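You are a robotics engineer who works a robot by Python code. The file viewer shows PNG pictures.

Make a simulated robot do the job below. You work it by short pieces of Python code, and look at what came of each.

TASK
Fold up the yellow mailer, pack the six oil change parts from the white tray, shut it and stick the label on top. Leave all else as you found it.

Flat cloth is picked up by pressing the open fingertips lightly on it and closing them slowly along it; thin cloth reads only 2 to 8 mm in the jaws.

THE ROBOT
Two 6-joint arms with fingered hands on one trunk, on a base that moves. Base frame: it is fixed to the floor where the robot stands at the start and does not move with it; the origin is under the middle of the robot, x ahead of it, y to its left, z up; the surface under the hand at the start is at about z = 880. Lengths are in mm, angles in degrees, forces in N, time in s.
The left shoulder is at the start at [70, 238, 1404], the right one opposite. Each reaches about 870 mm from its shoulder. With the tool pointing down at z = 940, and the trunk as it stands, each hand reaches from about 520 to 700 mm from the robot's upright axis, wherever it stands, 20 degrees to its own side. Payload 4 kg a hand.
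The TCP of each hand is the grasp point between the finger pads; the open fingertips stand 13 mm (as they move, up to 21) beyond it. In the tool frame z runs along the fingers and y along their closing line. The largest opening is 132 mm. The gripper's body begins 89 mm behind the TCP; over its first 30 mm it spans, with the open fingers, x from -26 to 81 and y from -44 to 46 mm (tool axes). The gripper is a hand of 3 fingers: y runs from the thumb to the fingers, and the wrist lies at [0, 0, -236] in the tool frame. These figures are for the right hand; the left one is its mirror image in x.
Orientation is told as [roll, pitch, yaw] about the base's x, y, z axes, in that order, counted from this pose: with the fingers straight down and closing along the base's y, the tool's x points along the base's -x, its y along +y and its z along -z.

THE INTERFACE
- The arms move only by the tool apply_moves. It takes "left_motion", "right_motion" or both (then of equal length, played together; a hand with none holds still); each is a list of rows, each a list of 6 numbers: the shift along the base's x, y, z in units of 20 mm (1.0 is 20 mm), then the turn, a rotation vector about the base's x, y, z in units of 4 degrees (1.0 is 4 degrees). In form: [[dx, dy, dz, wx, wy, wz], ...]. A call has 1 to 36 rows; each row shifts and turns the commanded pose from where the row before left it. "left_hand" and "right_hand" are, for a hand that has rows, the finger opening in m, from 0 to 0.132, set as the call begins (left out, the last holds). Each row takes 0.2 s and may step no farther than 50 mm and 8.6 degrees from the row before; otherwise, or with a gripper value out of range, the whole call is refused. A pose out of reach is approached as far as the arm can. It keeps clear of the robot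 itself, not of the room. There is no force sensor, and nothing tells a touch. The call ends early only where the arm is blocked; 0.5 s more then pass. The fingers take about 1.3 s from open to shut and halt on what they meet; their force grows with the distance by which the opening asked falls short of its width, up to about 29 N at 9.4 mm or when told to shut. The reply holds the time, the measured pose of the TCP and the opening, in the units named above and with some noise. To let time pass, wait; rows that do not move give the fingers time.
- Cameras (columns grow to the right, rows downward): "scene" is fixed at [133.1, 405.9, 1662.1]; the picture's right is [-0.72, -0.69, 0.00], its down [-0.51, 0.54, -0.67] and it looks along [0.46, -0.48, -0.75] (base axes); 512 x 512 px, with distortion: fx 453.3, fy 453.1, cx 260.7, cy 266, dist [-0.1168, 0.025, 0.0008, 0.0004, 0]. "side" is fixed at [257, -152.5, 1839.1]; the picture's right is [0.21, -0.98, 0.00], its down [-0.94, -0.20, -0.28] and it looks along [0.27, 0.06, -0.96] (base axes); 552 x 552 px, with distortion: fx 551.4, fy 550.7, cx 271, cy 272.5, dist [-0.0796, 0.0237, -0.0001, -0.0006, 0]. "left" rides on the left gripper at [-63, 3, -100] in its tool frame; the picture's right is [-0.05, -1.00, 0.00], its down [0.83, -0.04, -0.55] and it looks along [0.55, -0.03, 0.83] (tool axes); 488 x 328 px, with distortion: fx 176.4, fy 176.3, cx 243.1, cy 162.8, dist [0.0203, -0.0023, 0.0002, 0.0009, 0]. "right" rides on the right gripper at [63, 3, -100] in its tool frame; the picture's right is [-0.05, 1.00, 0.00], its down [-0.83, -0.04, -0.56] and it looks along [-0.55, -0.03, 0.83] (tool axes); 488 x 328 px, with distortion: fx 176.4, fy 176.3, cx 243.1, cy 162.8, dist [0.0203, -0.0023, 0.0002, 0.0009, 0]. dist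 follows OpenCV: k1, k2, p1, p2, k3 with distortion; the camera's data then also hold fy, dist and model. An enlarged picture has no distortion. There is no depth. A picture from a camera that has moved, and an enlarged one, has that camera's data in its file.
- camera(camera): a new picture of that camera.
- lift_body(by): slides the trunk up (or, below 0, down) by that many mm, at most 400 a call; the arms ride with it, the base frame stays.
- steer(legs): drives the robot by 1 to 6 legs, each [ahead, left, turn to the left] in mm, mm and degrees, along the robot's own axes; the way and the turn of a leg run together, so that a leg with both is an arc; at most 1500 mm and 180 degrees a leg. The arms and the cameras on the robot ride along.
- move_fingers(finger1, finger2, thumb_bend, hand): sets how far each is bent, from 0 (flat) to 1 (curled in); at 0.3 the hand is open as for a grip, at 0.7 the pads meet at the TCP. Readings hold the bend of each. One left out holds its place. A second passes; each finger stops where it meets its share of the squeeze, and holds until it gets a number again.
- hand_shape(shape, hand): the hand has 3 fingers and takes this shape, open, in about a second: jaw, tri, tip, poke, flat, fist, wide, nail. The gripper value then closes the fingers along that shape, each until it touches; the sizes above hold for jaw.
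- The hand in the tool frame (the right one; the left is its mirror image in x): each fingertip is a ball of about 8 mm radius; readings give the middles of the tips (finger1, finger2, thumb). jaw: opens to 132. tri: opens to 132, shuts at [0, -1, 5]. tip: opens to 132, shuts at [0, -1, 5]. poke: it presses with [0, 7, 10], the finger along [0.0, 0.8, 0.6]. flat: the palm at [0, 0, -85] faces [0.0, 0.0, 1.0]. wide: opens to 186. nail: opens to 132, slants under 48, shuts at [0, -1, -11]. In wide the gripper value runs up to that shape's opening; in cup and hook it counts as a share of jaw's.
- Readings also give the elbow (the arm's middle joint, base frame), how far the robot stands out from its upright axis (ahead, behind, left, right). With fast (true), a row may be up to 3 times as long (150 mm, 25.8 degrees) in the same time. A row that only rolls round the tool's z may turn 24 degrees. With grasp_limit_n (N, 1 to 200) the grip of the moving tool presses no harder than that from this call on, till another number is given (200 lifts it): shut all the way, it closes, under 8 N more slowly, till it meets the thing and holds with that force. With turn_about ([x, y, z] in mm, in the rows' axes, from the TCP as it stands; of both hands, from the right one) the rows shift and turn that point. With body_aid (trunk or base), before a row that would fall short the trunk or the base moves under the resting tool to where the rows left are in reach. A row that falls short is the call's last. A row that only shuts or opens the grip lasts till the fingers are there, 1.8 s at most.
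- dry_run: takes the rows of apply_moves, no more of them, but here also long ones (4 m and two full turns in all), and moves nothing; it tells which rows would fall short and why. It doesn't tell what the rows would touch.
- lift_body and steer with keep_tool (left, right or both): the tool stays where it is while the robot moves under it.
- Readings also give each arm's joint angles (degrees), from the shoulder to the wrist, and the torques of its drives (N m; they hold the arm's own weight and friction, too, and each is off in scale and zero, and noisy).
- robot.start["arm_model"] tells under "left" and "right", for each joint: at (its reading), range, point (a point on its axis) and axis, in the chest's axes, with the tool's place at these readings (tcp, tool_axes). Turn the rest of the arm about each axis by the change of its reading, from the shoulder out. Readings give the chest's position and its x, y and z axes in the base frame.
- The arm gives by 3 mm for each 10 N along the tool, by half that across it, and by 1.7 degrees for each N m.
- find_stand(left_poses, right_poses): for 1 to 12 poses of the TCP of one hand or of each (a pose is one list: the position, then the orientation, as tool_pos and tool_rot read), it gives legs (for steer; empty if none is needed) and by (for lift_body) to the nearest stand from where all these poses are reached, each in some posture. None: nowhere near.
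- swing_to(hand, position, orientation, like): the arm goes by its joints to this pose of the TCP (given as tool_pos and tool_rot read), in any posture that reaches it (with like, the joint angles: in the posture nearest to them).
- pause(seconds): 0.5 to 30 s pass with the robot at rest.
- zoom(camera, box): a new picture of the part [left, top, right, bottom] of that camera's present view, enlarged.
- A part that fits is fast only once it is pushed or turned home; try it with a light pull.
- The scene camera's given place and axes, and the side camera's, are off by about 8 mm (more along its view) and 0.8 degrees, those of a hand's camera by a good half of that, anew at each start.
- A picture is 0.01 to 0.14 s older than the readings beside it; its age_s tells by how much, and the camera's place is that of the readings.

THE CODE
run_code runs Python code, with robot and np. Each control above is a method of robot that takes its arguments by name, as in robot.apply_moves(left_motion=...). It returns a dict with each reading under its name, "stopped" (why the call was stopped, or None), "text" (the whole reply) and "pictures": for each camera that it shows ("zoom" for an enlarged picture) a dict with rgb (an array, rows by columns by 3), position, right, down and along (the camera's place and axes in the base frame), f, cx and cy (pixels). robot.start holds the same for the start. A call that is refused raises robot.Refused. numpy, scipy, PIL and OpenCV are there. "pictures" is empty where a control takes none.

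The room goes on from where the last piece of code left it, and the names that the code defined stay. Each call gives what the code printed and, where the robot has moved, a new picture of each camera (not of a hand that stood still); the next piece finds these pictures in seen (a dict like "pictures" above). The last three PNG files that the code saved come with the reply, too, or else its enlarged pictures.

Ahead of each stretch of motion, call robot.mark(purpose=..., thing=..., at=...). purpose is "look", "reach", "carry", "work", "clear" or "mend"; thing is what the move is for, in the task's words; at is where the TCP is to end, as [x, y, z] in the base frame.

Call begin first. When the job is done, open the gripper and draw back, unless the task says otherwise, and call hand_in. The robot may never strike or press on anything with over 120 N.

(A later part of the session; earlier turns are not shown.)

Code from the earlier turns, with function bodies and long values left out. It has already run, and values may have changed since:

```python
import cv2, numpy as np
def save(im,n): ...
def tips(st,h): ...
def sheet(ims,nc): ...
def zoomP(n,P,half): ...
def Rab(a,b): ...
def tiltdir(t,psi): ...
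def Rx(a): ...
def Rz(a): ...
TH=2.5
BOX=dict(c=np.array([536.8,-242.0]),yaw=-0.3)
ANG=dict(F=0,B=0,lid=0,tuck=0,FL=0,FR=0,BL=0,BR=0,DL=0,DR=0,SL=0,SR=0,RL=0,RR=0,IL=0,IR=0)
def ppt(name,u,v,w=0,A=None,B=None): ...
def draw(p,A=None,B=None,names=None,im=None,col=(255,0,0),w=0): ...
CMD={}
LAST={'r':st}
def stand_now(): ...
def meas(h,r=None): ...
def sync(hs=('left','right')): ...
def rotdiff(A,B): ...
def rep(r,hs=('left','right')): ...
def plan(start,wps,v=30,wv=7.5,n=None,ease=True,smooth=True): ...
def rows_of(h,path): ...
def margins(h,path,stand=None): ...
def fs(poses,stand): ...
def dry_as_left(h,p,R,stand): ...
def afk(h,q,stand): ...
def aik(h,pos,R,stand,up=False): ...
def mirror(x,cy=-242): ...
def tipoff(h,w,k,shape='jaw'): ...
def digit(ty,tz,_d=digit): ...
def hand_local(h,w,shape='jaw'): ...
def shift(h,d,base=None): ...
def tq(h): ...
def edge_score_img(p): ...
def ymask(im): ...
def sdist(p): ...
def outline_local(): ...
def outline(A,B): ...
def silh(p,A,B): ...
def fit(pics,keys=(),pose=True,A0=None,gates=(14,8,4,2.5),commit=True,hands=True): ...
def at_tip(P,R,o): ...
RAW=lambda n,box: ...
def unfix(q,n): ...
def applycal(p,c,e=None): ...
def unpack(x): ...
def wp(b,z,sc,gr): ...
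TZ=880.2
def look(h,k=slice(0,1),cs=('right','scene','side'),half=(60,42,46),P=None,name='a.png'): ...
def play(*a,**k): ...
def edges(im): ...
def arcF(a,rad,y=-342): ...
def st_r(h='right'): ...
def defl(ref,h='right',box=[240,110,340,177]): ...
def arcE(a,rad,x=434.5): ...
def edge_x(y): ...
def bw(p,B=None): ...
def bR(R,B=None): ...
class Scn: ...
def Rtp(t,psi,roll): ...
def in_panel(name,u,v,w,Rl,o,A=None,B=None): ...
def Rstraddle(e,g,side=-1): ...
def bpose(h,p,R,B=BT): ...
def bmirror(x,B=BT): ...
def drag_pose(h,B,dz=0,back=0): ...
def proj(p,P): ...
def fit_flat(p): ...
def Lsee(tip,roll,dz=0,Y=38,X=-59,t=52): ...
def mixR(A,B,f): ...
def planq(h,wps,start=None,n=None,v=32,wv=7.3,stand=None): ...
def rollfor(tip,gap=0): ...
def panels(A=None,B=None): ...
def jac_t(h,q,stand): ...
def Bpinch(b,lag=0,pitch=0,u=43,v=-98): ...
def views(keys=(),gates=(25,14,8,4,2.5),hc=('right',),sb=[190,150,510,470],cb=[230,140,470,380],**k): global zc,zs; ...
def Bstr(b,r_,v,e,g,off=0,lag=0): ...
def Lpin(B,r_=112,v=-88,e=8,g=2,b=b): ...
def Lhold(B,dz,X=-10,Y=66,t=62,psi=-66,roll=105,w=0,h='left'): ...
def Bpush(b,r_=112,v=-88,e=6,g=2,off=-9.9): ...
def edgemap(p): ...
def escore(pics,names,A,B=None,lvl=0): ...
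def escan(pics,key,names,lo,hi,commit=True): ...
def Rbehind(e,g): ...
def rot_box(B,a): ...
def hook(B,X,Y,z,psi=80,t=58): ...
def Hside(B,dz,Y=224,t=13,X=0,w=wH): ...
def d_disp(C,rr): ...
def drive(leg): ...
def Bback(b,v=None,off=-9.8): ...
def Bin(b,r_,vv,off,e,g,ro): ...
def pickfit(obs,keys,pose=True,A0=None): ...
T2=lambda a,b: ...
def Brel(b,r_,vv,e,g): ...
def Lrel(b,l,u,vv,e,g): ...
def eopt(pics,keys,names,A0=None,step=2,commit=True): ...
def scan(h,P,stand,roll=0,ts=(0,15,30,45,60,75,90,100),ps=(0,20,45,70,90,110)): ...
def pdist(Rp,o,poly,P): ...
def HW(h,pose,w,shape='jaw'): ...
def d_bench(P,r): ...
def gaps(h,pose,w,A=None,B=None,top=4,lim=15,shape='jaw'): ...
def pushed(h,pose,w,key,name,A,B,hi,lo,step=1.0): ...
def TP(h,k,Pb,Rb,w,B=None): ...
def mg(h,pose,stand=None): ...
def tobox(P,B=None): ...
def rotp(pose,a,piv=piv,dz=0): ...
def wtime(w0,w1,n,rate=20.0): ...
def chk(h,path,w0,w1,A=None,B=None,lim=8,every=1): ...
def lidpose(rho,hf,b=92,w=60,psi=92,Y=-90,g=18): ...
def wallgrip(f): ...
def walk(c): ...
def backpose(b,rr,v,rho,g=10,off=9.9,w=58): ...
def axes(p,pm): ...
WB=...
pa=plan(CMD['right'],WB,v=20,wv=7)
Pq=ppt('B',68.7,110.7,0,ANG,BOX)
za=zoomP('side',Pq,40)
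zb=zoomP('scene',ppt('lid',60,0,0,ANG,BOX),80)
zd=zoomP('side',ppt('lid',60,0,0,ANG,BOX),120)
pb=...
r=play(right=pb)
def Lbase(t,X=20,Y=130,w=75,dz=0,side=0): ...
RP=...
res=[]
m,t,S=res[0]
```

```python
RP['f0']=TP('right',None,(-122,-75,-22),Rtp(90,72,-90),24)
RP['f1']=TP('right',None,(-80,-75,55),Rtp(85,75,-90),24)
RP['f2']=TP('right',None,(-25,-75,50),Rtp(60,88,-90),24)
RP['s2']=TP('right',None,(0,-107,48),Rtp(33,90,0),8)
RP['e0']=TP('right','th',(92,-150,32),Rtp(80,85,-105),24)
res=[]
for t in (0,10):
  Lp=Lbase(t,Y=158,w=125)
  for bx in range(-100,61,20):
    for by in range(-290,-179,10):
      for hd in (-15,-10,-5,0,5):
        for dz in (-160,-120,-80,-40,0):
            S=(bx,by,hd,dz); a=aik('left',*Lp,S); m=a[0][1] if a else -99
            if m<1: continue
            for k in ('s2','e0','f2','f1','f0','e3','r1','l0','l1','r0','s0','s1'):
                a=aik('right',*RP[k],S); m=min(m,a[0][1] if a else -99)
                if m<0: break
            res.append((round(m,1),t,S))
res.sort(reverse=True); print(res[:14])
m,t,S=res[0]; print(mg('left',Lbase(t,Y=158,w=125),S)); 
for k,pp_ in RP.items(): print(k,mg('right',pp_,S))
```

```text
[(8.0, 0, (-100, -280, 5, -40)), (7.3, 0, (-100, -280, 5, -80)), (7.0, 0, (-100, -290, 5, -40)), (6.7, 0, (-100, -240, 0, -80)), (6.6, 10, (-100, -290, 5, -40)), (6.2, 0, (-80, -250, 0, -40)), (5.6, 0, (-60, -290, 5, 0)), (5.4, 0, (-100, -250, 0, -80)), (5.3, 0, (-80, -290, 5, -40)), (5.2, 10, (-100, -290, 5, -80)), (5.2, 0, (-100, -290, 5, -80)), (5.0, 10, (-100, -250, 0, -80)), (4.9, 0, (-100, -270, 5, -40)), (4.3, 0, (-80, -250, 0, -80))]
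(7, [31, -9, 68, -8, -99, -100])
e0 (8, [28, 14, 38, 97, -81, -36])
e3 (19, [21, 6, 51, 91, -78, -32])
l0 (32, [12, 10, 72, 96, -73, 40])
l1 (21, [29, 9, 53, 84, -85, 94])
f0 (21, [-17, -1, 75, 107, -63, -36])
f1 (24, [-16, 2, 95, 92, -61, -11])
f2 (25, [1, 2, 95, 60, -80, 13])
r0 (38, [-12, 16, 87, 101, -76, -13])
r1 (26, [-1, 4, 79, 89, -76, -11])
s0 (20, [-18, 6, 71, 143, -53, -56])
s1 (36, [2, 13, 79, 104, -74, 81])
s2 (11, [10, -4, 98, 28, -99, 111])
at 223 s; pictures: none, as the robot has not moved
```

```python
def Lbase(t=10,X=20,Y=158,w=125,dz=0,side=0):
    best=None
    for s in np.arange(-3,3.01,0.1):
        R=bR(Rx(s)@Rab(tiltdir(t,0),(0,-1,0)),BOX); zz=[(R@tipoff('left',w,k))[2] for k in ('f1','f2','th')]
        e=abs(min(zz[:2])-zz[2])
        if best is None or e<best[0]: best=(e,s)
    R=bR(Rx(best[1]-side)@Rab(tiltdir(t,0),(0,-1,0)),BOX)
    o=(np.mean([tipoff('left',w,k) for k in ('f1','f2')],0)+tipoff('left',w,'th'))/2
    pos=bw((X,Y,0),BOX)-R@o
    zmin=min((pos+R@tipoff('left',w,k))[2] for k in ('f1','f2','th'))
    return (pos+np.array([0,0,TZ+TH+8.3+dz-zmin]),R)
Lp=Lbase()
res=[]
for bx in range(-130,-69,10):
    for by in range(-290,-219,10):
      for hd in (-2,0,2,4):
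        for dz in (-76,-50,-25):
            S=(bx,by,hd,dz); a=aik('left',*Lp,S); m=a[0][1] if a else -99
            for k in ('s2','e0','f2','f1','f0','e3','r1','l0','l1','r0','s0','s1'):
                if m<1: break
                a=aik('right',*RP[k],S); m=min(m,a[0][1] if a else -99)
            res.append((round(m,1),S))
res.sort(reverse=True); print(res[:12]); print([x for x in res if x[1][3]==-76 and x[1][2]==0][:5])
ANG.update(B=86,lid=19)
Lh=Lbase(dz=22,Y=166,side=9)
print(Lh[1][:,2],mg('left',Lh),gaps('left',Lp,125,None,None,6,40))
pl=plan(CMD['left'],[shift('left',(0,-6,22)),(Lh[0]+np.array([-6,12,6]),mixR(CMD['left'][1],Lh[1],0.5)),Lh],v=14,wv=7.6)
chk('left',pl,84,125,lim=20,every=2)
print([round(float(np.min(d_disp(*HW('left',p,w)[:2])))) for p,w in zip(pl,wtime(84,125,len(pl)))])
W=[TP('right',None,(122,-125,72),Rtp(84,98,-25),0),TP('right',None,(122,-150,55),Rtp(82,90,-70),0),TP('right','th',(102,-150,32),Rtp(80,85,-105),24)]
pr=plan(CMD['right'],W,v=20,wv=7.8)
chk('right',pr,58,24,lim=14,every=2)
```

```text
[(8.4, (-120, -280, 4, -76)), (7.2, (-110, -280, 4, -76)), (7.2, (-130, -280, 4, -76)), (6.9, (-110, -280, 4, -50)), (6.8, (-100, -280, 4, -50)), (6.4, (-100, -280, 4, -76)), (6.4, (-120, -260, 2, -76)), (6.3, (-110, -250, 0, -76)), (6.3, (-130, -270, 4, -76)), (6.2, (-120, -270, 2, -76)), (6.1, (-110, -260, 2, -76)), (5.9, (-120, -270, 4, -76))]
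[(6.3, (-110, -250, 0, -76)), (5.5, (-100, -250, 0, -76)), (4.8, (-90, -250, 0, -76)), (4.3, (-110, -240, 0, -76)), (3.4, (-120, -260, 0, -76))]
[ 0.15 -0.19 -0.97] (0, [1, -8, 123, 3, -115, -97]) [(-0.4, 'base', 'f1tip', 8, 86), (-0.3, 'IL', 'thtip', 39, -20), (2.1, 'bench', 'f1tip'), (15.7, 'DL', 'wrist', 57, -101), (18.0, 'SL', 'f1tip', -26, -8), (25.6, 'B', 'f2tip', 11, 87)]
0 [ -2 222  15] 100 (1, [2, 12, 113, 30, -114, 1]) [(-2.7, 'IL', 'thtip', 33, 60), (-0.2, 'bench', 'thtip'), (12.0, 'RL', 'f1tip', 23, -55)]
2 [ -1 214  34] 125 (-2, [4, 10, 116, 28, -117, -2]) [(16.2, 'IL', 'thtip', 31, 71), (17.1, 'bench', 'thtip')]
4 [  3 201  45] 125 (-5, [4, 6, 118, 22, -120, -18]) [(13.1, 'BL', 'f1tip', 49, -49), (15.4, 'DL', 'f1', 81, -43)]
6 [  8 187  53] 125 (-6, [5, 0, 119, 14, -122, -34]) [(-1.5, 'DL', 'f1', 52, -46), (3.2, 'BL', 'f2tip', 45, -56), (19.4, 'B', 'f1tip', 59, 138)]
8 [ 12 178  56] 125 (-6, [4, -4, 120, 8, -121, -50]) [(-10.9, 'DL', 'f2', 50, -46), (-0.1, 'BL', 'f2tip', 21, -62), (10.8, 'B', 'f1tip', 62, 118)]
10 [ 14 173  55] 125 (-4, [4, -6, 121, 5, -120, -65]) [(-3.5, 'DL', 'f2', 34, -50), (2.5, 'BL', 'f2tip', 3, -63), (2.8, 'B', 'f2tip', 63, 117)]
12 [ 17 169  54] 125 (-2, [2, -8, 122, 3, -118, -80]) [(6.9, 'DL', 'f2', 22, -52), (10.4, 'lid', 'f2', 24, 110), (12.0, 'B', 'f2tip', 61, 104)]
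14 [ 19 167  51] 125 (0, [1, -8, 123, 3, -116, -93]) [(14.3, 'DL', 'palm', 56, -101)]
15 [ 19 167  50] 125 (0, [1, -8, 123, 3, -115, -97]) [(16.5, 'DL', 'palm', 56, -100)]
[20, 28, 39, 54, 62, 62, 61, 59, 56, 52, 49, 47, 41, 36, 32, 30]
0 [124 -87  92] 42 (7, [25, 10, 51, 99, -108, 84]) []
2 [ 123 -105   83] 24 (11, [20, 13, 60, 99, -103, 74]) []
4 [ 122 -119   75] 24 (17, [15, 16, 67, 100, -98, 64]) []
6 [ 122 -130   69] 24 (21, [12, 18, 72, 101, -93, 52]) []
8 [ 122 -139   64] 24 (24, [10, 20, 73, 102, -91, 38]) []
10 [ 122 -147   59] 24 (27, [8, 21, 75, 103, -88, 24]) [(8.7, 'BR', 'th', 49, 79)]
12 [ 122 -151   53] 24 (29, [6, 21, 76, 104, -85, 10]) [(-3.0, 'BR', 'th', 53, 65)]
14 [ 122 -154   47] 24 (32, [4, 22, 77, 104, -83, -4]) [(-10.9, 'BR', 'th', 55, 50)]
16 [ 121 -155   40] 24 (34, [3, 22, 78, 104, -80, -18]) [(-11.5, 'BR', 'th', 57, 34)]
17 [ 121 -156   38] 24 (35, [2, 22, 78, 104, -80, -22]) [(-11.1, 'BR', 'th', 57, 30)]
at 223 s; pictures: none, as the robot has not moved
```

```python
ANG.update(BR=-17,BL=-20)
EB=[((141,-137,40),72,90,-100),((118,-138,38),74,90,-100),((98,-143,37),76,90,-102),((78,-141,36),78,90,-104),((62,-130,36),80,90,-105),((55,-116,36),82,90,-105),((55,-95,36),83,90,-105),((55,-70,36),84,90,-105)]
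WE=[TP('right',None,P_,Rtp(t,ps,ro),24) for P_,t,ps,ro in EB]
for e,p in zip(EB,WE):
    a=pushed('right',p,24,'BR','BR',ANG,BOX,175,-40); A_={**ANG,'BR':a[0] if a else -17}
    print(e,a,gaps('right',p,24,A_,None,5,12))
RP['e0']=WE[0]
res=[]
for bx in range(-120,-59,10):
    for by in range(-290,-229,10):
      for hd in (-2,0,2,4):
        for dz in (-130,-110,-90,-76,-50):
            S=(bx,by,hd,dz); a=aik('left',*Lp,S); m=a[0][1] if a else -99
            for k in ('s2','e0','f2','f1','f0','e3','r1','l0','l1','r0','s0','s1'):
                if m<1: break
                a=aik('right',*RP[k],S); m=min(m,a[0][1] if a else -99)
            res.append((round(m,1),S))
res.sort(reverse=True); print(res[:12]); print([x for x in res if x[1][3]==-76][:5])
```

```text
((141, -137, 40), 72, 90, -100) (-19.0, 'th', 69, 45) [(-0.3, 'BR', 'th', 69, 45)]
((118, -138, 38), 74, 90, -100) (3.0, 'th', 63, 40) [(-0.4, 'BR', 'th', 63, 40)]
((98, -143, 37), 76, 90, -102) (23.0, 'th', 45, 30) [(-0.1, 'BR', 'th', 45, 30)]
((78, -141, 36), 78, 90, -104) (43.0, 'th', 50, 26) [(-0.7, 'BR', 'th', 50, 26)]
((62, -130, 36), 80, 90, -105) (78.0, 'thtip', 28, 26) [(-0.3, 'BR', 'thtip', 28, 26), (4.5, 'B', 'f1tip', 51, -122)]
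((55, -116, 36), 82, 90, -105) (175.0, 'f1tip', 1, 51) [(-8.3, 'B', 'f1tip', 51, -108), (-8.2, 'BR', 'f1tip', 1, 51), (8.9, 'lid', 'f1tip', -17, -108), (10.7, 'DR', 'f1tip', 6, -17)]
((55, -95, 36), 83, 90, -105) (175.0, 'f1tip', 22, 51) [(-8.3, 'B', 'f1tip', 51, -88), (-6.4, 'BR', 'f1tip', 22, 51), (6.6, 'lid', 'f1tip', -16, -93), (9.6, 'DR', 'f1tip', -3, -15), (11.9, 'IR', 'palm', 11, 31)]
((55, -70, 36), 84, 90, -105) (175.0, 'f1tip', 46, 51) [(-8.3, 'B', 'f1tip', 51, -63), (-4.2, 'BR', 'f1tip', 46, 51), (0.6, 'DR', 'cam', 65, 49), (6.5, 'lid', 'f1tip', -16, -69), (10.1, 'SR', 'palm', 62, 31)]
[(6.9, (-120, -280, 4, -110)), (6.7, (-110, -280, 4, -90)), (6.4, (-100, -280, 4, -76)), (6.2, (-110, -280, 4, -110)), (5.9, (-100, -280, 4, -90)), (5.7, (-110, -260, 2, -110)), (5.6, (-120, -270, 4, -110)), (5.3, (-90, -280, 4, -50)), (5.1, (-120, -270, 2, -110)), (5.0, (-100, -280, 4, -110)), (4.9, (-90, -280, 4, -76)), (4.8, (-90, -280, 4, -90))]
[(6.4, (-100, -280, 4, -76)), (4.9, (-90, -280, 4, -76)), (4.7, (-110, -280, 4, -76)), (4.3, (-90, -250, 0, -76)), (4.2, (-100, -260, 2, -76))]
at 223 s; pictures: none, as the robot has not moved
```

```python
S1=(-100,-280,4,-76)
e0=TP('right',None,(146,-137,40),Rtp(71,90,-100),24)
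W=[TP('right',None,(134,-108,78),Rtp(82,100,-20),0),TP('right',None,(144,-128,56),Rtp(76,94,-65),0),e0]
pr=plan(CMD['right'],W,v=20,wv=7.8)
chk('right',pr,58,28,lim=10,every=2)
l1=shift('left',(0,-4,24)); l1=(l1[0],Rx(-4)@l1[1])
pl=plan(CMD['left'],[l1],n=6); pl=pl+[pl[-1]]*(len(pr)-6)
print(mg('left',l1),mg('left',l1,S1),mg('right',e0),mg('right',e0,S1),[round(float(np.min(d_disp(*HW('left',p,84)[:2])))) for p in pl[:6]])
```

```text
0 [125 -86  92] 42 (7, [26, 10, 51, 98, -108, 84]) []
2 [129 -97  86] 28 (11, [22, 12, 59, 97, -103, 76]) []
4 [ 133 -106   80] 28 (17, [18, 14, 67, 96, -98, 68]) []
6 [ 137 -113   73] 28 (19, [16, 16, 70, 95, -95, 56]) []
8 [ 140 -120   67] 28 (21, [15, 16, 71, 94, -94, 43]) []
10 [ 143 -125   60] 28 (23, [14, 17, 72, 93, -91, 30]) []
12 [ 144 -130   54] 28 (25, [13, 18, 73, 93, -89, 18]) []
14 [ 145 -133   48] 28 (27, [12, 18, 75, 91, -88, 5]) [(7.9, 'BR', 'th', 64, 64)]
16 [ 146 -136   41] 28 (29, [11, 19, 77, 90, -86, -7]) [(4.3, 'BR', 'th', 75, 51)]
17 [ 146 -137   40] 28 (29, [10, 19, 77, 90, -85, -10]) [(4.9, 'BR', 'th', 70, 45)]
(1, [3, 16, 114, 39, -113, 5]) (6, [32, 10, 74, 29, -108, -12]) (29, [10, 19, 77, 90, -85, -10]) (7, [39, 12, 36, 82, -83, -23]) [16, 18, 20, 21, 23, 24]
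at 223 s; pictures: none, as the robot has not moved
```

```python
robot.mark(purpose='reach',thing='yellow mailer ear',at=e0[0].tolist())
r=play(left=pl,right=pr,rw=28)
def drive_keep(S,keep='both'):
    s=stand_now(); d=Rz(-s[2])@np.array([S[0]-s[0],S[1]-s[1],0]); t=S[2]-s[2]
    # a leg with a turn is an arc: undo half of the turn
    d=Rz(-t/2)@d
    r=robot.steer(legs=[[float(d[0]),float(d[1]),float(t)]],keep_tool=keep); LAST['r']=r; rep(r); return r
r=drive_keep(S1)
print(r['stopped']); print(r['text'][:400])
views(keys=('B','lid'),gates=(14,8,4,2.5),sb=[190,140,510,470])
```

```text
t 227.8 stopped None stand [  40.  -225.9    0.1  -75.5]
left [443.5   0.6 912.9] w 81.9 q [   2   17  115   40 -113    6]  err [-2.01  3.2   0.71] rot [ 0.35  0.17 -0.18]
right [ 537.3 -372.5  920.1] w 28.0 q [  9  18  79  89 -85 -10]  err [-2.23  3.89 -0.1 ] rot [-0.07 -0.16  0.07]
t 231.5 stopped None stand [ -95.5 -277.9    3.9  -75.7]
left [445.4  -0.6 913. ] w 81.9 q [  31   11   76   30 -109  -11]  err [-0.11  2.    0.81] rot [0.13 0.6  0.29]
right [ 538.9 -374.7  918.8] w 28.0 q [ 37  12  39  82 -83 -22]  err [-0.63  1.69 -1.4 ] rot [0.27 0.08 0.15]
None
time_s: 231.5
left_tool_pos: [445.4, -0.6, 913.0]
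left_tool_rot: [2.0, -18.9, -101.0]
left_width: 81.9
left_shape: jaw
left_bend: [0.45, 0.45, 0.46]
left_fingertips: [[-12.4, 49.2, 5.5], [12.5, 50.9, 6.2], [-0.3, -50.7, 3.0]]
left_joint angles: [31.1, 10.8, 0.0, 75.5, 29.5, -109.3, -11.1]
left_joint torques: [10.07, 5.48, -0.37, 5.1, 0.62, -0.23, 0.12]
left_elbow: [137.8, 36.4, 1075.1]
right_tool_
box [ 417.47 -220.3    -7.88] {'B': (81.5, 57), 'lid': (23.3, 159)} n 953 rms 0.98
at 231 s; pictures: scene, right, left, side, a.png
```

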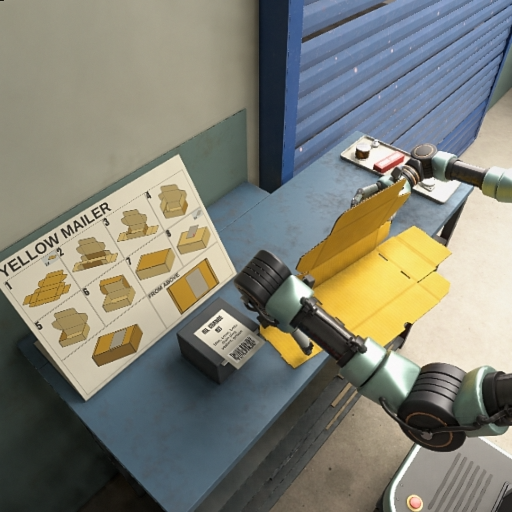

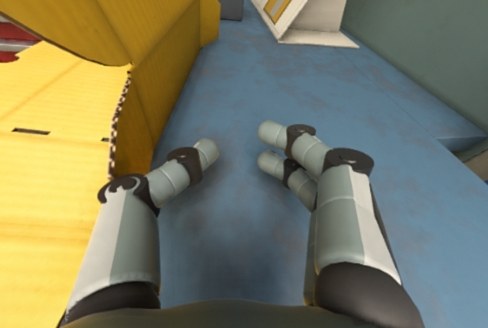

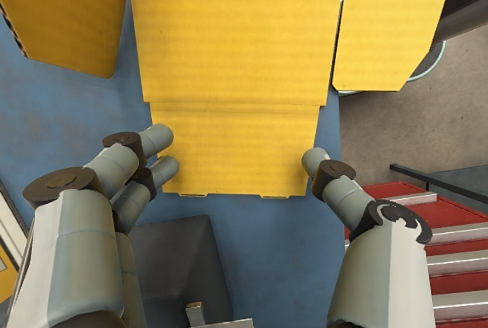

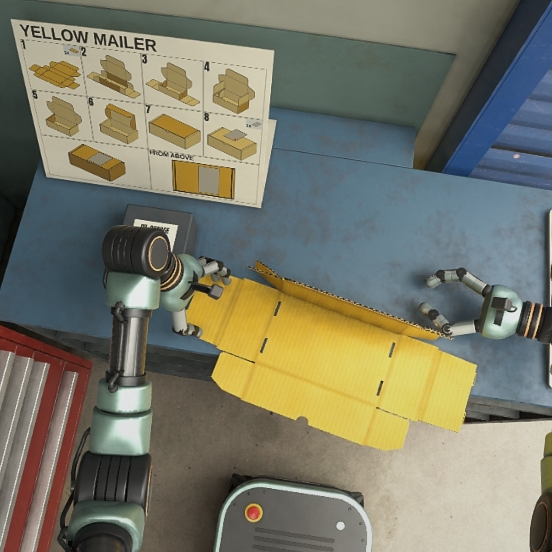

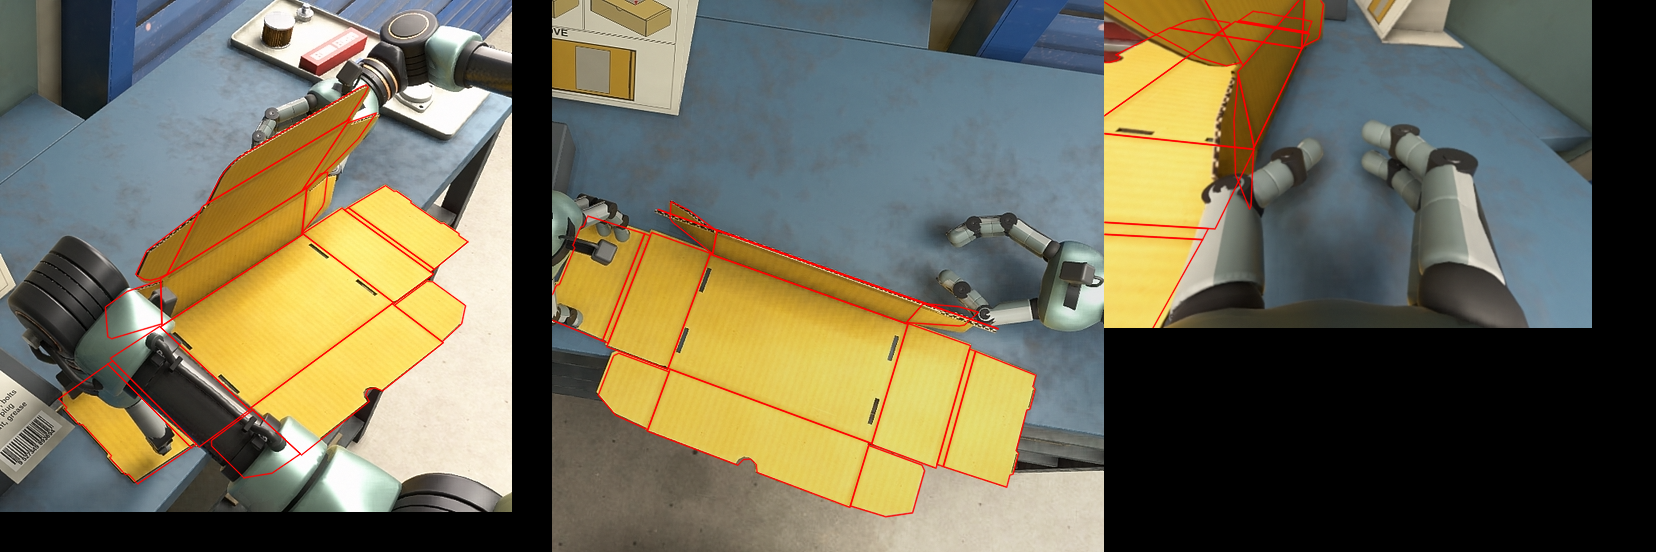

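```python
ANG.update(B=82,lid=23,BR=-3)
Lp=Lbase()
Lh=Lbase(dz=22,X=8,Y=166,side=3)
pl=plan(CMD['left'],[(bw((-12,195,42),BOX),mixR(CMD['left'][1],Lh[1],0.45)),(bw((-4,175,42),BOX),mixR(CMD['left'][1],Lh[1],0.8)),Lh],v=14,wv=7.8)
chk('left',pl,82,84,lim=16,every=2)
print([round(float(np.min(d_disp(*HW('left',p,84)[:2])))) for p in pl])
pl2=plan(Lh,[Lbase(dz=10,X=18,Y=160),Lbase(dz=0),Lbase(dz=-9)],n=7)
chk('left',pl2,84,125,lim=16)
print([round(float(np.min(d_disp(*HW('left',p,125)[:2])))) for p in pl2])
```

```text
0 [ -4 217  33] 84 (5, [31, 10, 76, 28, -109, -15]) [(14.6, 'IL', 'thtip', 31, 53)]
2 [ -9 209  38] 84 (3, [29, 8, 81, 23, -112, -27]) []
4 [-12 201  41] 84 (2, [28, 5, 84, 18, -113, -40]) []
6 [-11 192  42] 84 (2, [27, 2, 87, 13, -113, -54]) []
8 [ -8 183  42] 84 (3, [25, 0, 89, 8, -111, -68]) []
10 [ -4 175  42] 84 (5, [24, -3, 91, 4, -110, -82]) []
12 [  5 168  42] 84 (8, [23, -5, 92, 1, -107, -96]) []
13 [  7 166  42] 84 (8, [23, -5, 92, 1, -106, -100]) []
[30, 42, 53, 58, 58, 57, 54, 51, 49, 48, 48, 50, 45, 44]
0 [  9 165  40] 100 (9, [23, -6, 92, -1, -106, -100]) []
1 [ 13 163  35] 120 (8, [23, -7, 90, -3, -104, -100]) []
2 [ 16 161  30] 125 (6, [23, -8, 89, -4, -103, -101]) [(12.0, 'IL', 'thtip', 42, -16), (13.1, 'base', 'f1tip', 5, 89), (14.5, 'bench', 'thtip')]
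3 [ 18 159  24] 125 (5, [23, -8, 88, -5, -102, -101]) [(6.7, 'base', 'f1tip', 7, 88), (6.8, 'IL', 'thtip', 40, -18), (9.2, 'bench', 'f1tip')]
4 [ 19 158  17] 125 (4, [23, -8, 87, -6, -101, -101]) [(0.3, 'base', 'f1tip', 8, 86), (0.4, 'IL', 'thtip', 39, -19), (2.8, 'bench', 'f1tip')]
5 [ 19 158  11] 125 (5, [23, -8, 87, -5, -100, -100]) [(-6.1, 'base', 'f1tip', 8, 86), (-6.0, 'IL', 'thtip', 39, -20), (-3.6, 'bench', 'f1tip')]
6 [ 19 158   8] 125 (5, [22, -8, 86, -5, -99, -100]) [(-9.4, 'base', 'f1tip', 8, 86), (-9.3, 'IL', 'thtip', 39, -20), (-6.9, 'bench', 'f1tip')]
[36, 37, 38, 40, 41, 41, 41]
at 231 s; pictures: none, as the robot has not moved
```

```python
robot.mark(purpose='reach',thing='yellow mailer',at=pl2[-1][0].tolist())
r=play(left=pl,quiet=True)
r=play(left=pl2,lw=125)
print(r['left_fingertips'],[np.round(tobox(t),1) for t in tips(r,'left')])
views(keys=('B','lid'),gates=(10,6,4,2.5),hc=('left',),sb=[190,140,510,470],commit=False)
```

```text
t 236.5 stopped None stand [ -95.5 -277.8    3.9  -74.6]
left [459.  -65.2 896.2] w 123.8 q [  23   -8   87   -5 -100 -100]  err [0.88 1.16 8.38] rot [-0.12 -0.29  0.72]
right [ 538.6 -374.1  918.6] w 28.0 q [ 38  12  38  82 -83 -22]  err [-0.93  2.29 -1.6 ] rot [ 0.32 -0.05 -0.02]
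[[-12.2, 70.9, 5.0], [11.8, 69.5, 4.9], [0.3, -71.6, 4.0]] [array([ 9.7, 88.2, 10. ]), array([33.2, 90. , 14.4]), array([ 20. , 230.9,  11. ])]
box [ 417.29 -220.09   -7.86] {'B': (81.2, 57), 'lid': (23.5, 170)} n 978 rms 0.94
at 237 s; pictures: scene, left, side, a.png
```

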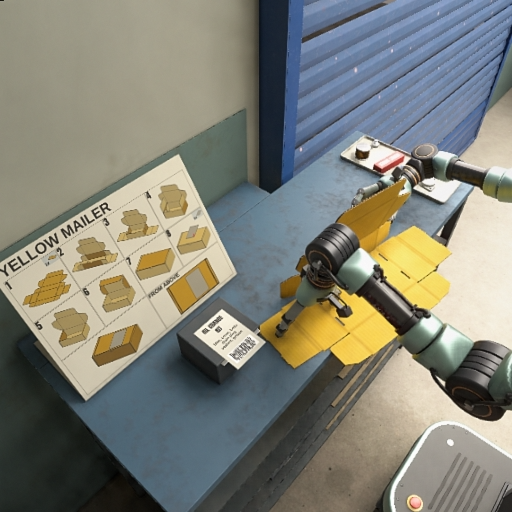

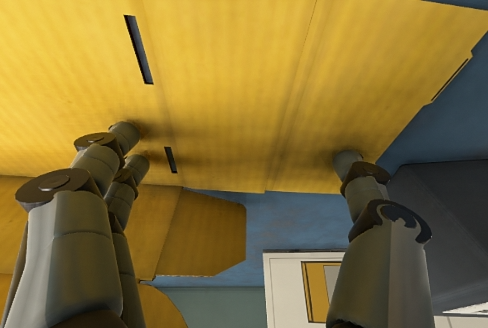

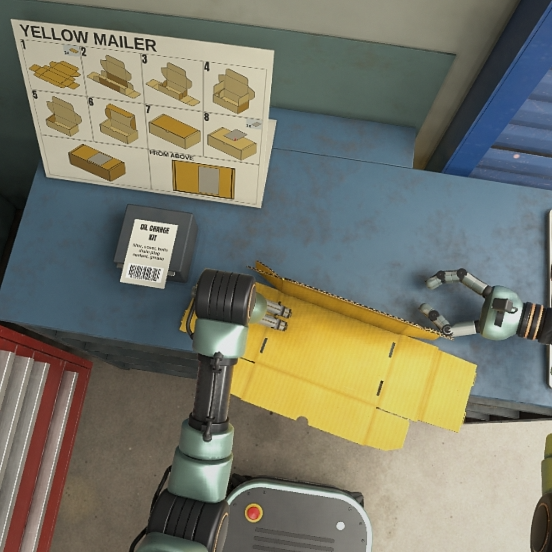

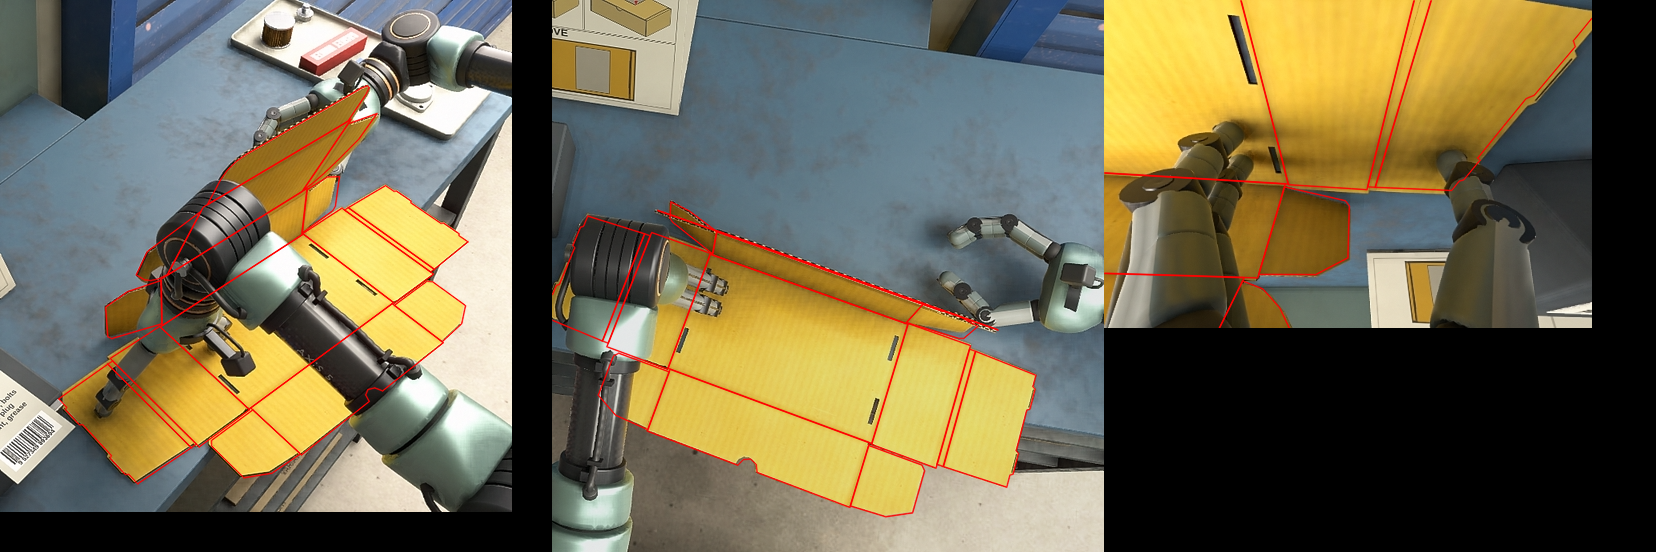

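```python
def pushed(h,pose,w,key,name,A,B,hi,lo,step=1.0,only=None):
    P,r,N=HW(h,pose,w); s=np.sign(lo-hi)*step
    if only: m=np.array([any(n.startswith(o) for o in only) for n in N]); P,r,N=P[m],r[m],N[m]
    for a in np.arange(hi,lo,s):
        Rp,o,poly=panels({**A,key:a},B)[name]; d,L=pdist(Rp,o,poly,P); d=d-r-1.25; i=d.argmin()
        if d[i]<=0: return round(float(a),1),str(N[i]),int(L[i,0]),int(L[i,1])
    return None
EB=[((118,-138,38),75,90,-100),((98,-143,37),78,90,-102),((78,-141,36),80,90,-104),((66,-131,36),82,90,-105),((65,-116,36),83,90,-105),((62,-98,36),84,90,-105),((61,-82,36),85,90,-105),((61,-70,36),85,90,-105)]
WE=[TP('right',None,P_,Rtp(t,ps,ro),28) for P_,t,ps,ro in EB]
for e,p in zip(EB,WE):
    A_={**ANG,'B':82 if e[0][0]>64 else 88,'lid':22}
    a=pushed('right',p,28,'BR','BR',A_,BOX,178,-40,only=('th',)); A_['BR']=a[0] if a else -3
    print(e,mg('right',p),a,gaps('right',p,28,A_,None,5,12))
```

```text
((118, -138, 38), 75, 90, -100) (13, [32, 13, 44, 87, -84, -22]) (7.0, 'th', 63, 39) [(-0.0, 'BR', 'th', 63, 39)]
((98, -143, 37), 78, 90, -102) (17, [27, 13, 49, 91, -85, -24]) (27.0, 'th', 46, 29) [(-0.3, 'BR', 'th', 46, 29)]
((78, -141, 36), 80, 90, -104) (22, [23, 13, 54, 94, -84, -26]) (47.0, 'thtip', 28, 26) [(-0.2, 'BR', 'thtip', 28, 26)]
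((66, -131, 36), 82, 90, -105) (24, [21, 12, 56, 95, -84, -27]) (76.0, 'thtip', 29, 24) [(-0.4, 'BR', 'thtip', 29, 24), (7.1, 'B', 'f1tip', 53, -123)]
((65, -116, 36), 83, 90, -105) (23, [21, 11, 55, 95, -83, -28]) (108.0, 'thtip', 25, 24) [(-0.4, 'BR', 'thtip', 25, 24), (-0.1, 'B', 'f1tip', 53, -109), (9.4, 'lid', 'f1tip', -17, -109), (11.3, 'DR', 'f1tip', 6, -17), (11.9, 'IR', 'palm', 32, 41)]
((62, -98, 36), 84, 90, -105) (23, [21, 9, 55, 94, -82, -28]) (139.0, 'thtip', 30, 27) [(-0.5, 'BR', 'thtip', 30, 27), (2.4, 'B', 'f1tip', 52, -91), (10.1, 'IR', 'palm', 14, 38), (10.7, 'bench', 'wrist'), (10.8, 'lid', 'f1tip', -20, -91)]
((61, -82, 36), 85, 90, -105) (22, [21, 7, 54, 94, -81, -29]) (152.0, 'thtip', 42, 27) [(-0.5, 'BR', 'thtip', 42, 27), (1.4, 'B', 'f1tip', 52, -75), (6.5, 'DR', 'cam', 79, 46), (6.6, 'bench', 'wrist'), (8.2, 'RR', 'palm', 5, 37)]
((61, -70, 36), 85, 90, -105) (21, [22, 6, 53, 93, -81, -29]) (158.0, 'thtip', 52, 27) [(-3.4, 'DR', 'cam', 67, 46), (-0.6, 'BR', 'thtip', 52, 27), (1.4, 'B', 'f1tip', 52, -63), (6.6, 'bench', 'wrist'), (8.2, 'SR', 'palm', 62, 37)]
at 237 s; pictures: none, as the robot has not moved
```

```python
EB=[((118,-138,38),75,90,-100),((98,-143,37),78,90,-103),((78,-141,36),80,90,-106),((67,-131,36),82,90,-108),((66,-116,36),83,90,-109),((62,-98,37),83.5,90,-110),((61,-81,37),84,90,-110)]
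WE=[TP('right',None,P_,Rtp(t,ps,ro),28) for P_,t,ps,ro in EB]
pa=plan(CMD['right'],WE,v=13,wv=6)
pb=plan(pa[-1],[WE[-2],WE[-3],TP('right',None,(66,-136,37),Rtp(83,90,-105),28)],v=14)
print(len(pa),len(pb))
robot.mark(purpose='work',thing='yellow mailer ear',at=pa[-1][0].tolist())
r=play(right=pa)
ANG.update(BR=152,B=88,lid=22)
views(keys=None,hc=('right',),sb=[300,230,500,430],cb=[290,170,450,330])
```

```text
13 6
t 239.6 stopped None stand [ -95.5 -277.8    3.9  -74.8]
left [459.1 -64.8 896.2] w 124.9 q [  23   -8   87   -5 -100 -100]  err [0.98 1.56 8.38] rot [-0.01 -0.2   0.54]
right [ 467.1 -308.7  917.9] w 28.1 q [ 21   6  56  92 -81 -32]  err [0.31 0.2  0.7 ] rot [-0.07 -0.14  0.12]
at 240 s; pictures: scene, right, side, a.png
```

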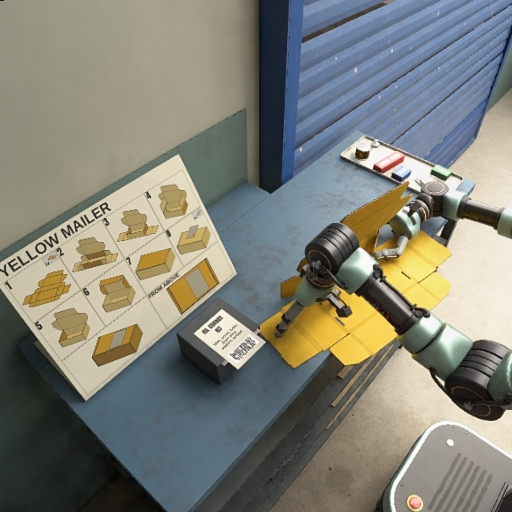

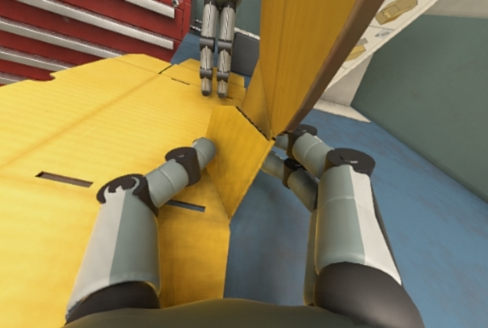

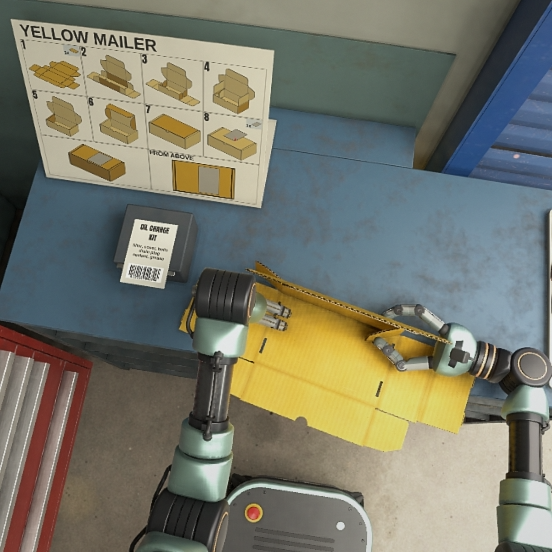

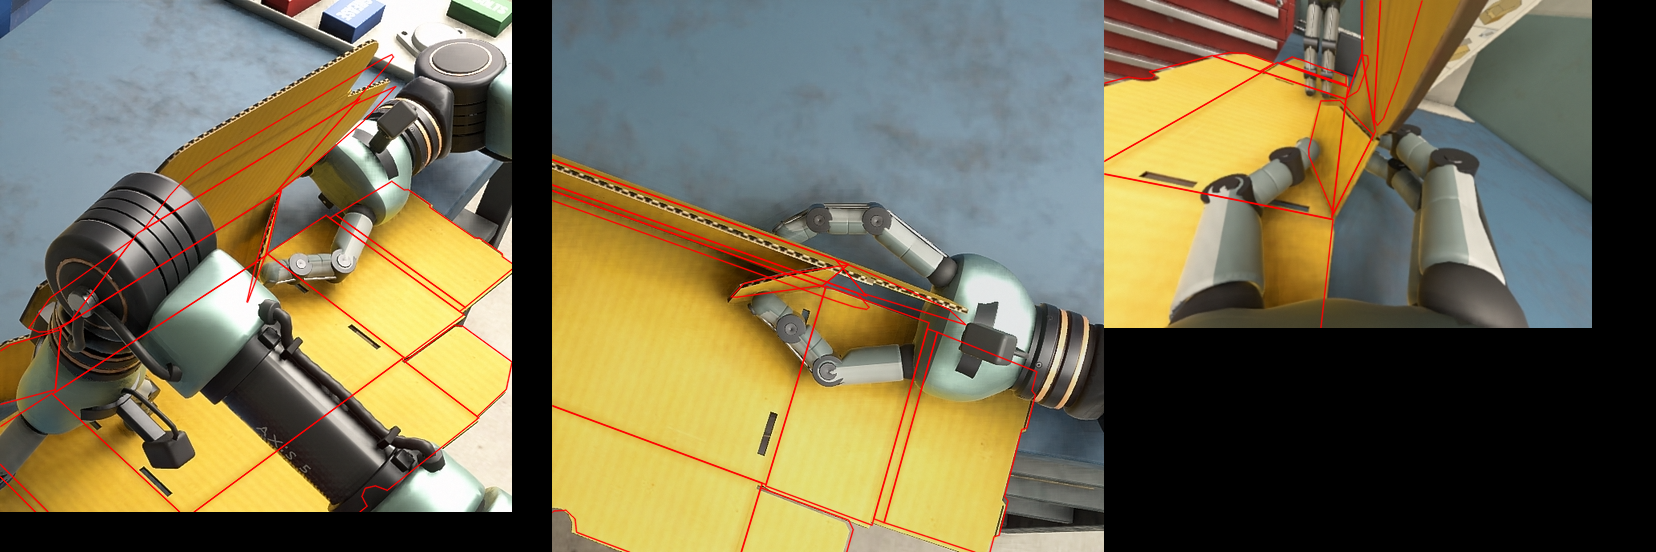

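```python
robot.mark(purpose='clear',thing='yellow mailer ear',at=pb[-1][0].tolist())
r=play(right=pb)
ANG.update(BR=82,B=82,lid=22)
views(keys=None,hc=('right',),sb=[300,230,500,430],cb=[290,170,450,330])
```

```text
t 242.0 stopped None stand [ -95.5 -277.9    3.9  -74.8]
left [459.1 -65.2 896. ] w 124.3 q [  23   -8   87   -5 -100 -100]  err [0.98 1.16 8.18] rot [ 0.08 -0.21  0.56]
right [ 464.6 -360.4  917. ] w 28.4 q [ 21  12  55  96 -84 -28]  err [ 0.39  3.67 -0.2 ] rot [ 0.12 -0.17  0.18]
at 242 s; pictures: scene, right, side, a.png
```

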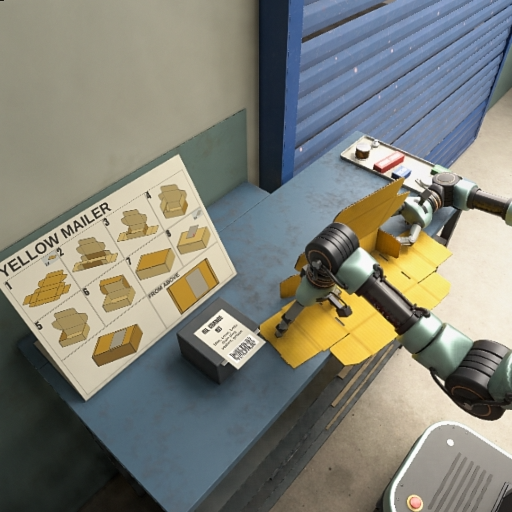

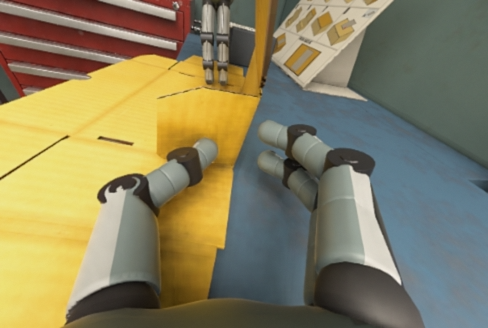

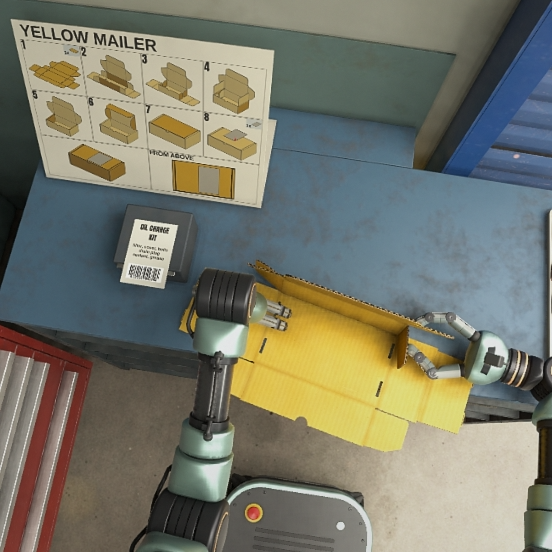

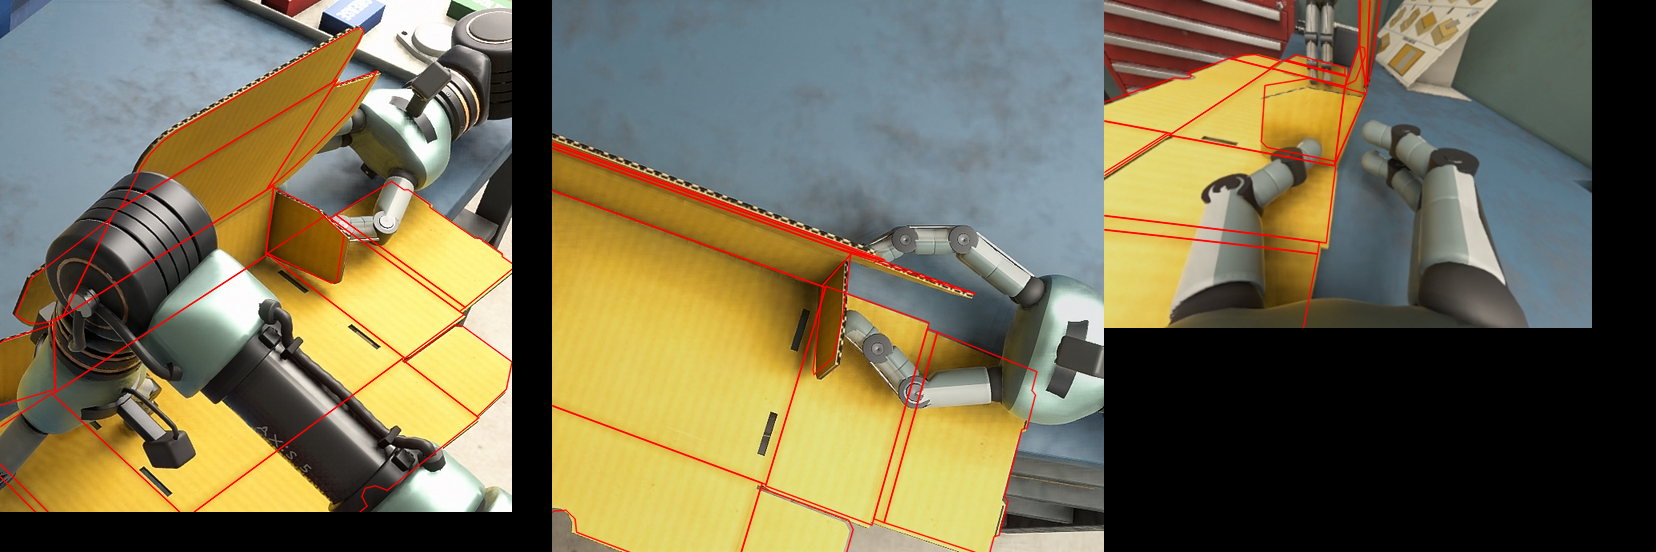

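```python
ANG.update(BR=80)
LP=[(-42,61,80,4,89),(-30,60,85,8,89),(-15,58,86,11,90),(0,56,86,13,90),(10,55,86,14,91),(20,54,86,15,91)]
L2=[lidpose(rho,hf,b,w=58,g=g,psi=psi,Y=-98) for rho,hf,b,g,psi in LP]
for (rho,hf,b,g,psi),p in zip(LP,L2):
    A_={**ANG,'B':b}
    a=pushed('right',p,58,'lid','lid',A_,BOX,70,-100,only=('th','palm'))
    print(rho,np.round(tobox(p[0])),mg('right',p),a,pushed('right',p,58,'lid','DR',A_,BOX,70,-100,only=('th','palm')),pushed('right',p,58,'B','B',A_,BOX,130,60),gaps('right',p,58,{**A_,'lid':min(a[0],22)},None,5,10))
W=[TP('right',None,(66,-143,56),Rtp(86,90,-85),0),TP('right',None,(66,-140,82),Rtp(90,90,-55),0),TP('right',None,(66,-122,92),Rtp(90,90,-44)@Rx(-3),0),L2[0]]
p1=plan(CMD['right'],W,v=14,wv=7.8)
chk('right',p1,28,58,lim=10)
```

```text
-42 [  70. -100.   97.] (33, [17, 10, 70, 97, -78, 45]) (49.0, 'thtip', 74, -104) (53.0, 'th', 54, 78) (80.0, 'f2tip', 62, -98) [(-0.4, 'B', 'f2tip', 62, -98), (1.5, 'lid', 'f2tip', -9, -98), (4.0, 'DR', 'f2tip', -4, -9), (4.1, 'BR', 'f2tip', -13, 59)]
-30 [ 73. -97.  99.] (33, [16, 10, 75, 92, -76, 62]) (32.0, 'th', 79, -104) (34.0, 'th', 56, 79) (85.0, 'f2tip', 59, -97) [(-9.3, 'lid', 'thtip', 69, -92), (-8.7, 'DR', 'th', 56, 80), (-0.3, 'B', 'f2tip', 59, -97), (3.0, 'BR', 'f2tip', -12, 56)]
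-15 [ 82. -96.  98.] (32, [19, 10, 72, 88, -79, 79]) (14.0, 'th', 79, -100) (16.0, 'th', 28, 85) (86.0, 'f2tip', 57, -97) [(-3.3, 'DR', 'th', 28, 85), (-0.9, 'lid', 'th', 79, -100), (-0.3, 'B', 'f2tip', 57, -97), (2.1, 'BR', 'f2tip', -11, 54)]
0 [ 92. -94.  94.] (32, [24, 9, 67, 85, -82, 92]) (-3.0, 'th', 81, -104) (-1.0, 'th', 24, 87) (86.0, 'f2tip', 55, -98) [(-3.2, 'DR', 'th', 24, 87), (-0.5, 'lid', 'th', 81, -104), (-0.3, 'B', 'f2tip', 55, -98), (0.4, 'BR', 'f2tip', -9, 49)]
10 [ 98. -93.  90.] (28, [28, 9, 60, 84, -86, 99]) (-15.0, 'th', 83, -102) (-13.0, 'th', 22, 89) (86.0, 'f2tip', 51, -105) [(-3.7, 'DR', 'th', 22, 89), (-1.3, 'lid', 'th', 83, -102), (-0.5, 'B', 'f2tip', 51, -105), (-0.4, 'BR', 'f2tip', -8, 48)]
20 [104. -92.  85.] (20, [33, 9, 52, 83, -89, 106]) (-26.0, 'th', 85, -100) (-24.0, 'th', 20, 91) (87.0, 'f2tip', 47, -113) [(-3.2, 'DR', 'th', 20, 91), (-1.3, 'B', 'f2tip', 47, -113), (-1.3, 'BR', 'f2tip', -7, 47), (-0.7, 'lid', 'th', 85, -100)]
0 [  66 -138   40] 44 (23, [21, 13, 55, 97, -85, -25]) [(6.7, 'BR', 'thtip', 38, 27)]
1 [  66 -141   47] 58 (24, [20, 14, 56, 99, -85, -18]) [(7.9, 'BR', 'thtip', 47, 36)]
2 [  66 -143   53] 58 (25, [20, 14, 56, 100, -85, -10]) [(9.0, 'BR', 'thtip', 49, 46)]
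3 [  66 -143   59] 58 (25, [20, 14, 57, 101, -85, -3]) [(8.8, 'BR', 'thtip', 50, 57)]
4 [  66 -143   65] 58 (26, [20, 14, 57, 102, -86, 4]) []
5 [  66 -142   71] 58 (26, [20, 14, 58, 103, -86, 11]) []
6 [  66 -141   77] 58 (27, [20, 14, 59, 103, -86, 18]) []
7 [  66 -140   82] 58 (28, [19, 14, 60, 104, -85, 25]) []
8 [  66 -130   89] 58 (32, [18, 13, 65, 102, -82, 35]) [(9.6, 'B', 'f2tip', 55, -126), (9.6, 'BR', 'f2tip', -8, 55)]
9 [  66 -118   93] 58 (34, [17, 12, 68, 100, -80, 42]) [(0.3, 'B', 'f2tip', 58, -114), (0.3, 'BR', 'f2tip', -8, 58), (8.6, 'DR', 'f2tip', 12, -13)]
10 [  69 -106   96] 58 (33, [16, 11, 70, 98, -79, 44]) [(0.6, 'B', 'f2tip', 61, -103), (2.7, 'BR', 'f2tip', -11, 61), (3.1, 'lid', 'f2tip', -10, -103)]
11 [  70 -100   97] 58 (33, [17, 10, 70, 97, -78, 45]) [(1.8, 'B', 'f2tip', 61, -98), (3.6, 'lid', 'f2tip', -10, -98), (5.8, 'DR', 'f2tip', -4, -10)]
at 242 s; pictures: none, as the robot has not moved
```

```python
W=[TP('right',None,(68,-143,56),Rtp(86,90,-85),0),TP('right',None,(70,-140,82),Rtp(90,90,-55),0),TP('right',None,(72,-122,93),Rtp(90,90,-44)@Rx(-3),0),(L2[0][0]+bR(np.eye(3),BOX)@np.array([2,0,0]),L2[0][1])]
p1=plan(CMD['right'],W,v=14,wv=7.8)
p2=plan(p1[-1],L2[1:4],v=10,wv=6.5)
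pp=p1+p2
pl=[shift('left',(0,0,-min(3,1.0*(i+1)))) for i in range(len(pp))]
robot.mark(purpose='work',thing='yellow mailer lid',at=pp[-1][0].tolist())
r=play(left=pl,right=pp,rw=58)
ANG.update(B=86,lid=-3,BR=82)
print(r['right_fingertips'])
views(keys=('B','lid'),gates=(20,10,6,4,2.5),hc=('right',),sb=[190,140,510,470],commit=False)
```

```text
t 246.8 stopped None stand [ -95.4 -277.8    3.9  -75.2]
left [459.3 -65.1 896.2] w 124.9 q [  23   -8   87   -5 -100 -100]  err [ 1.18  1.26 11.38] rot [ 0.08 -0.21  0.46]
right [ 495.  -323.5  975.1] w 57.8 q [ 24   9  67  85 -82  92]  err [-0.72  2.73  1.09] rot [ 0.24 -0.44 -0.02]
[[10.7, 37.1, 6.0], [-12.2, 36.2, 4.2], [-0.2, -38.9, 4.2]]
box [ 416.56 -218.96   -8.58] {'B': (79.9, 0), 'lid': (-13.5, 11)} n 763 rms 1.13
at 247 s; pictures: scene, right, side, a.png
```

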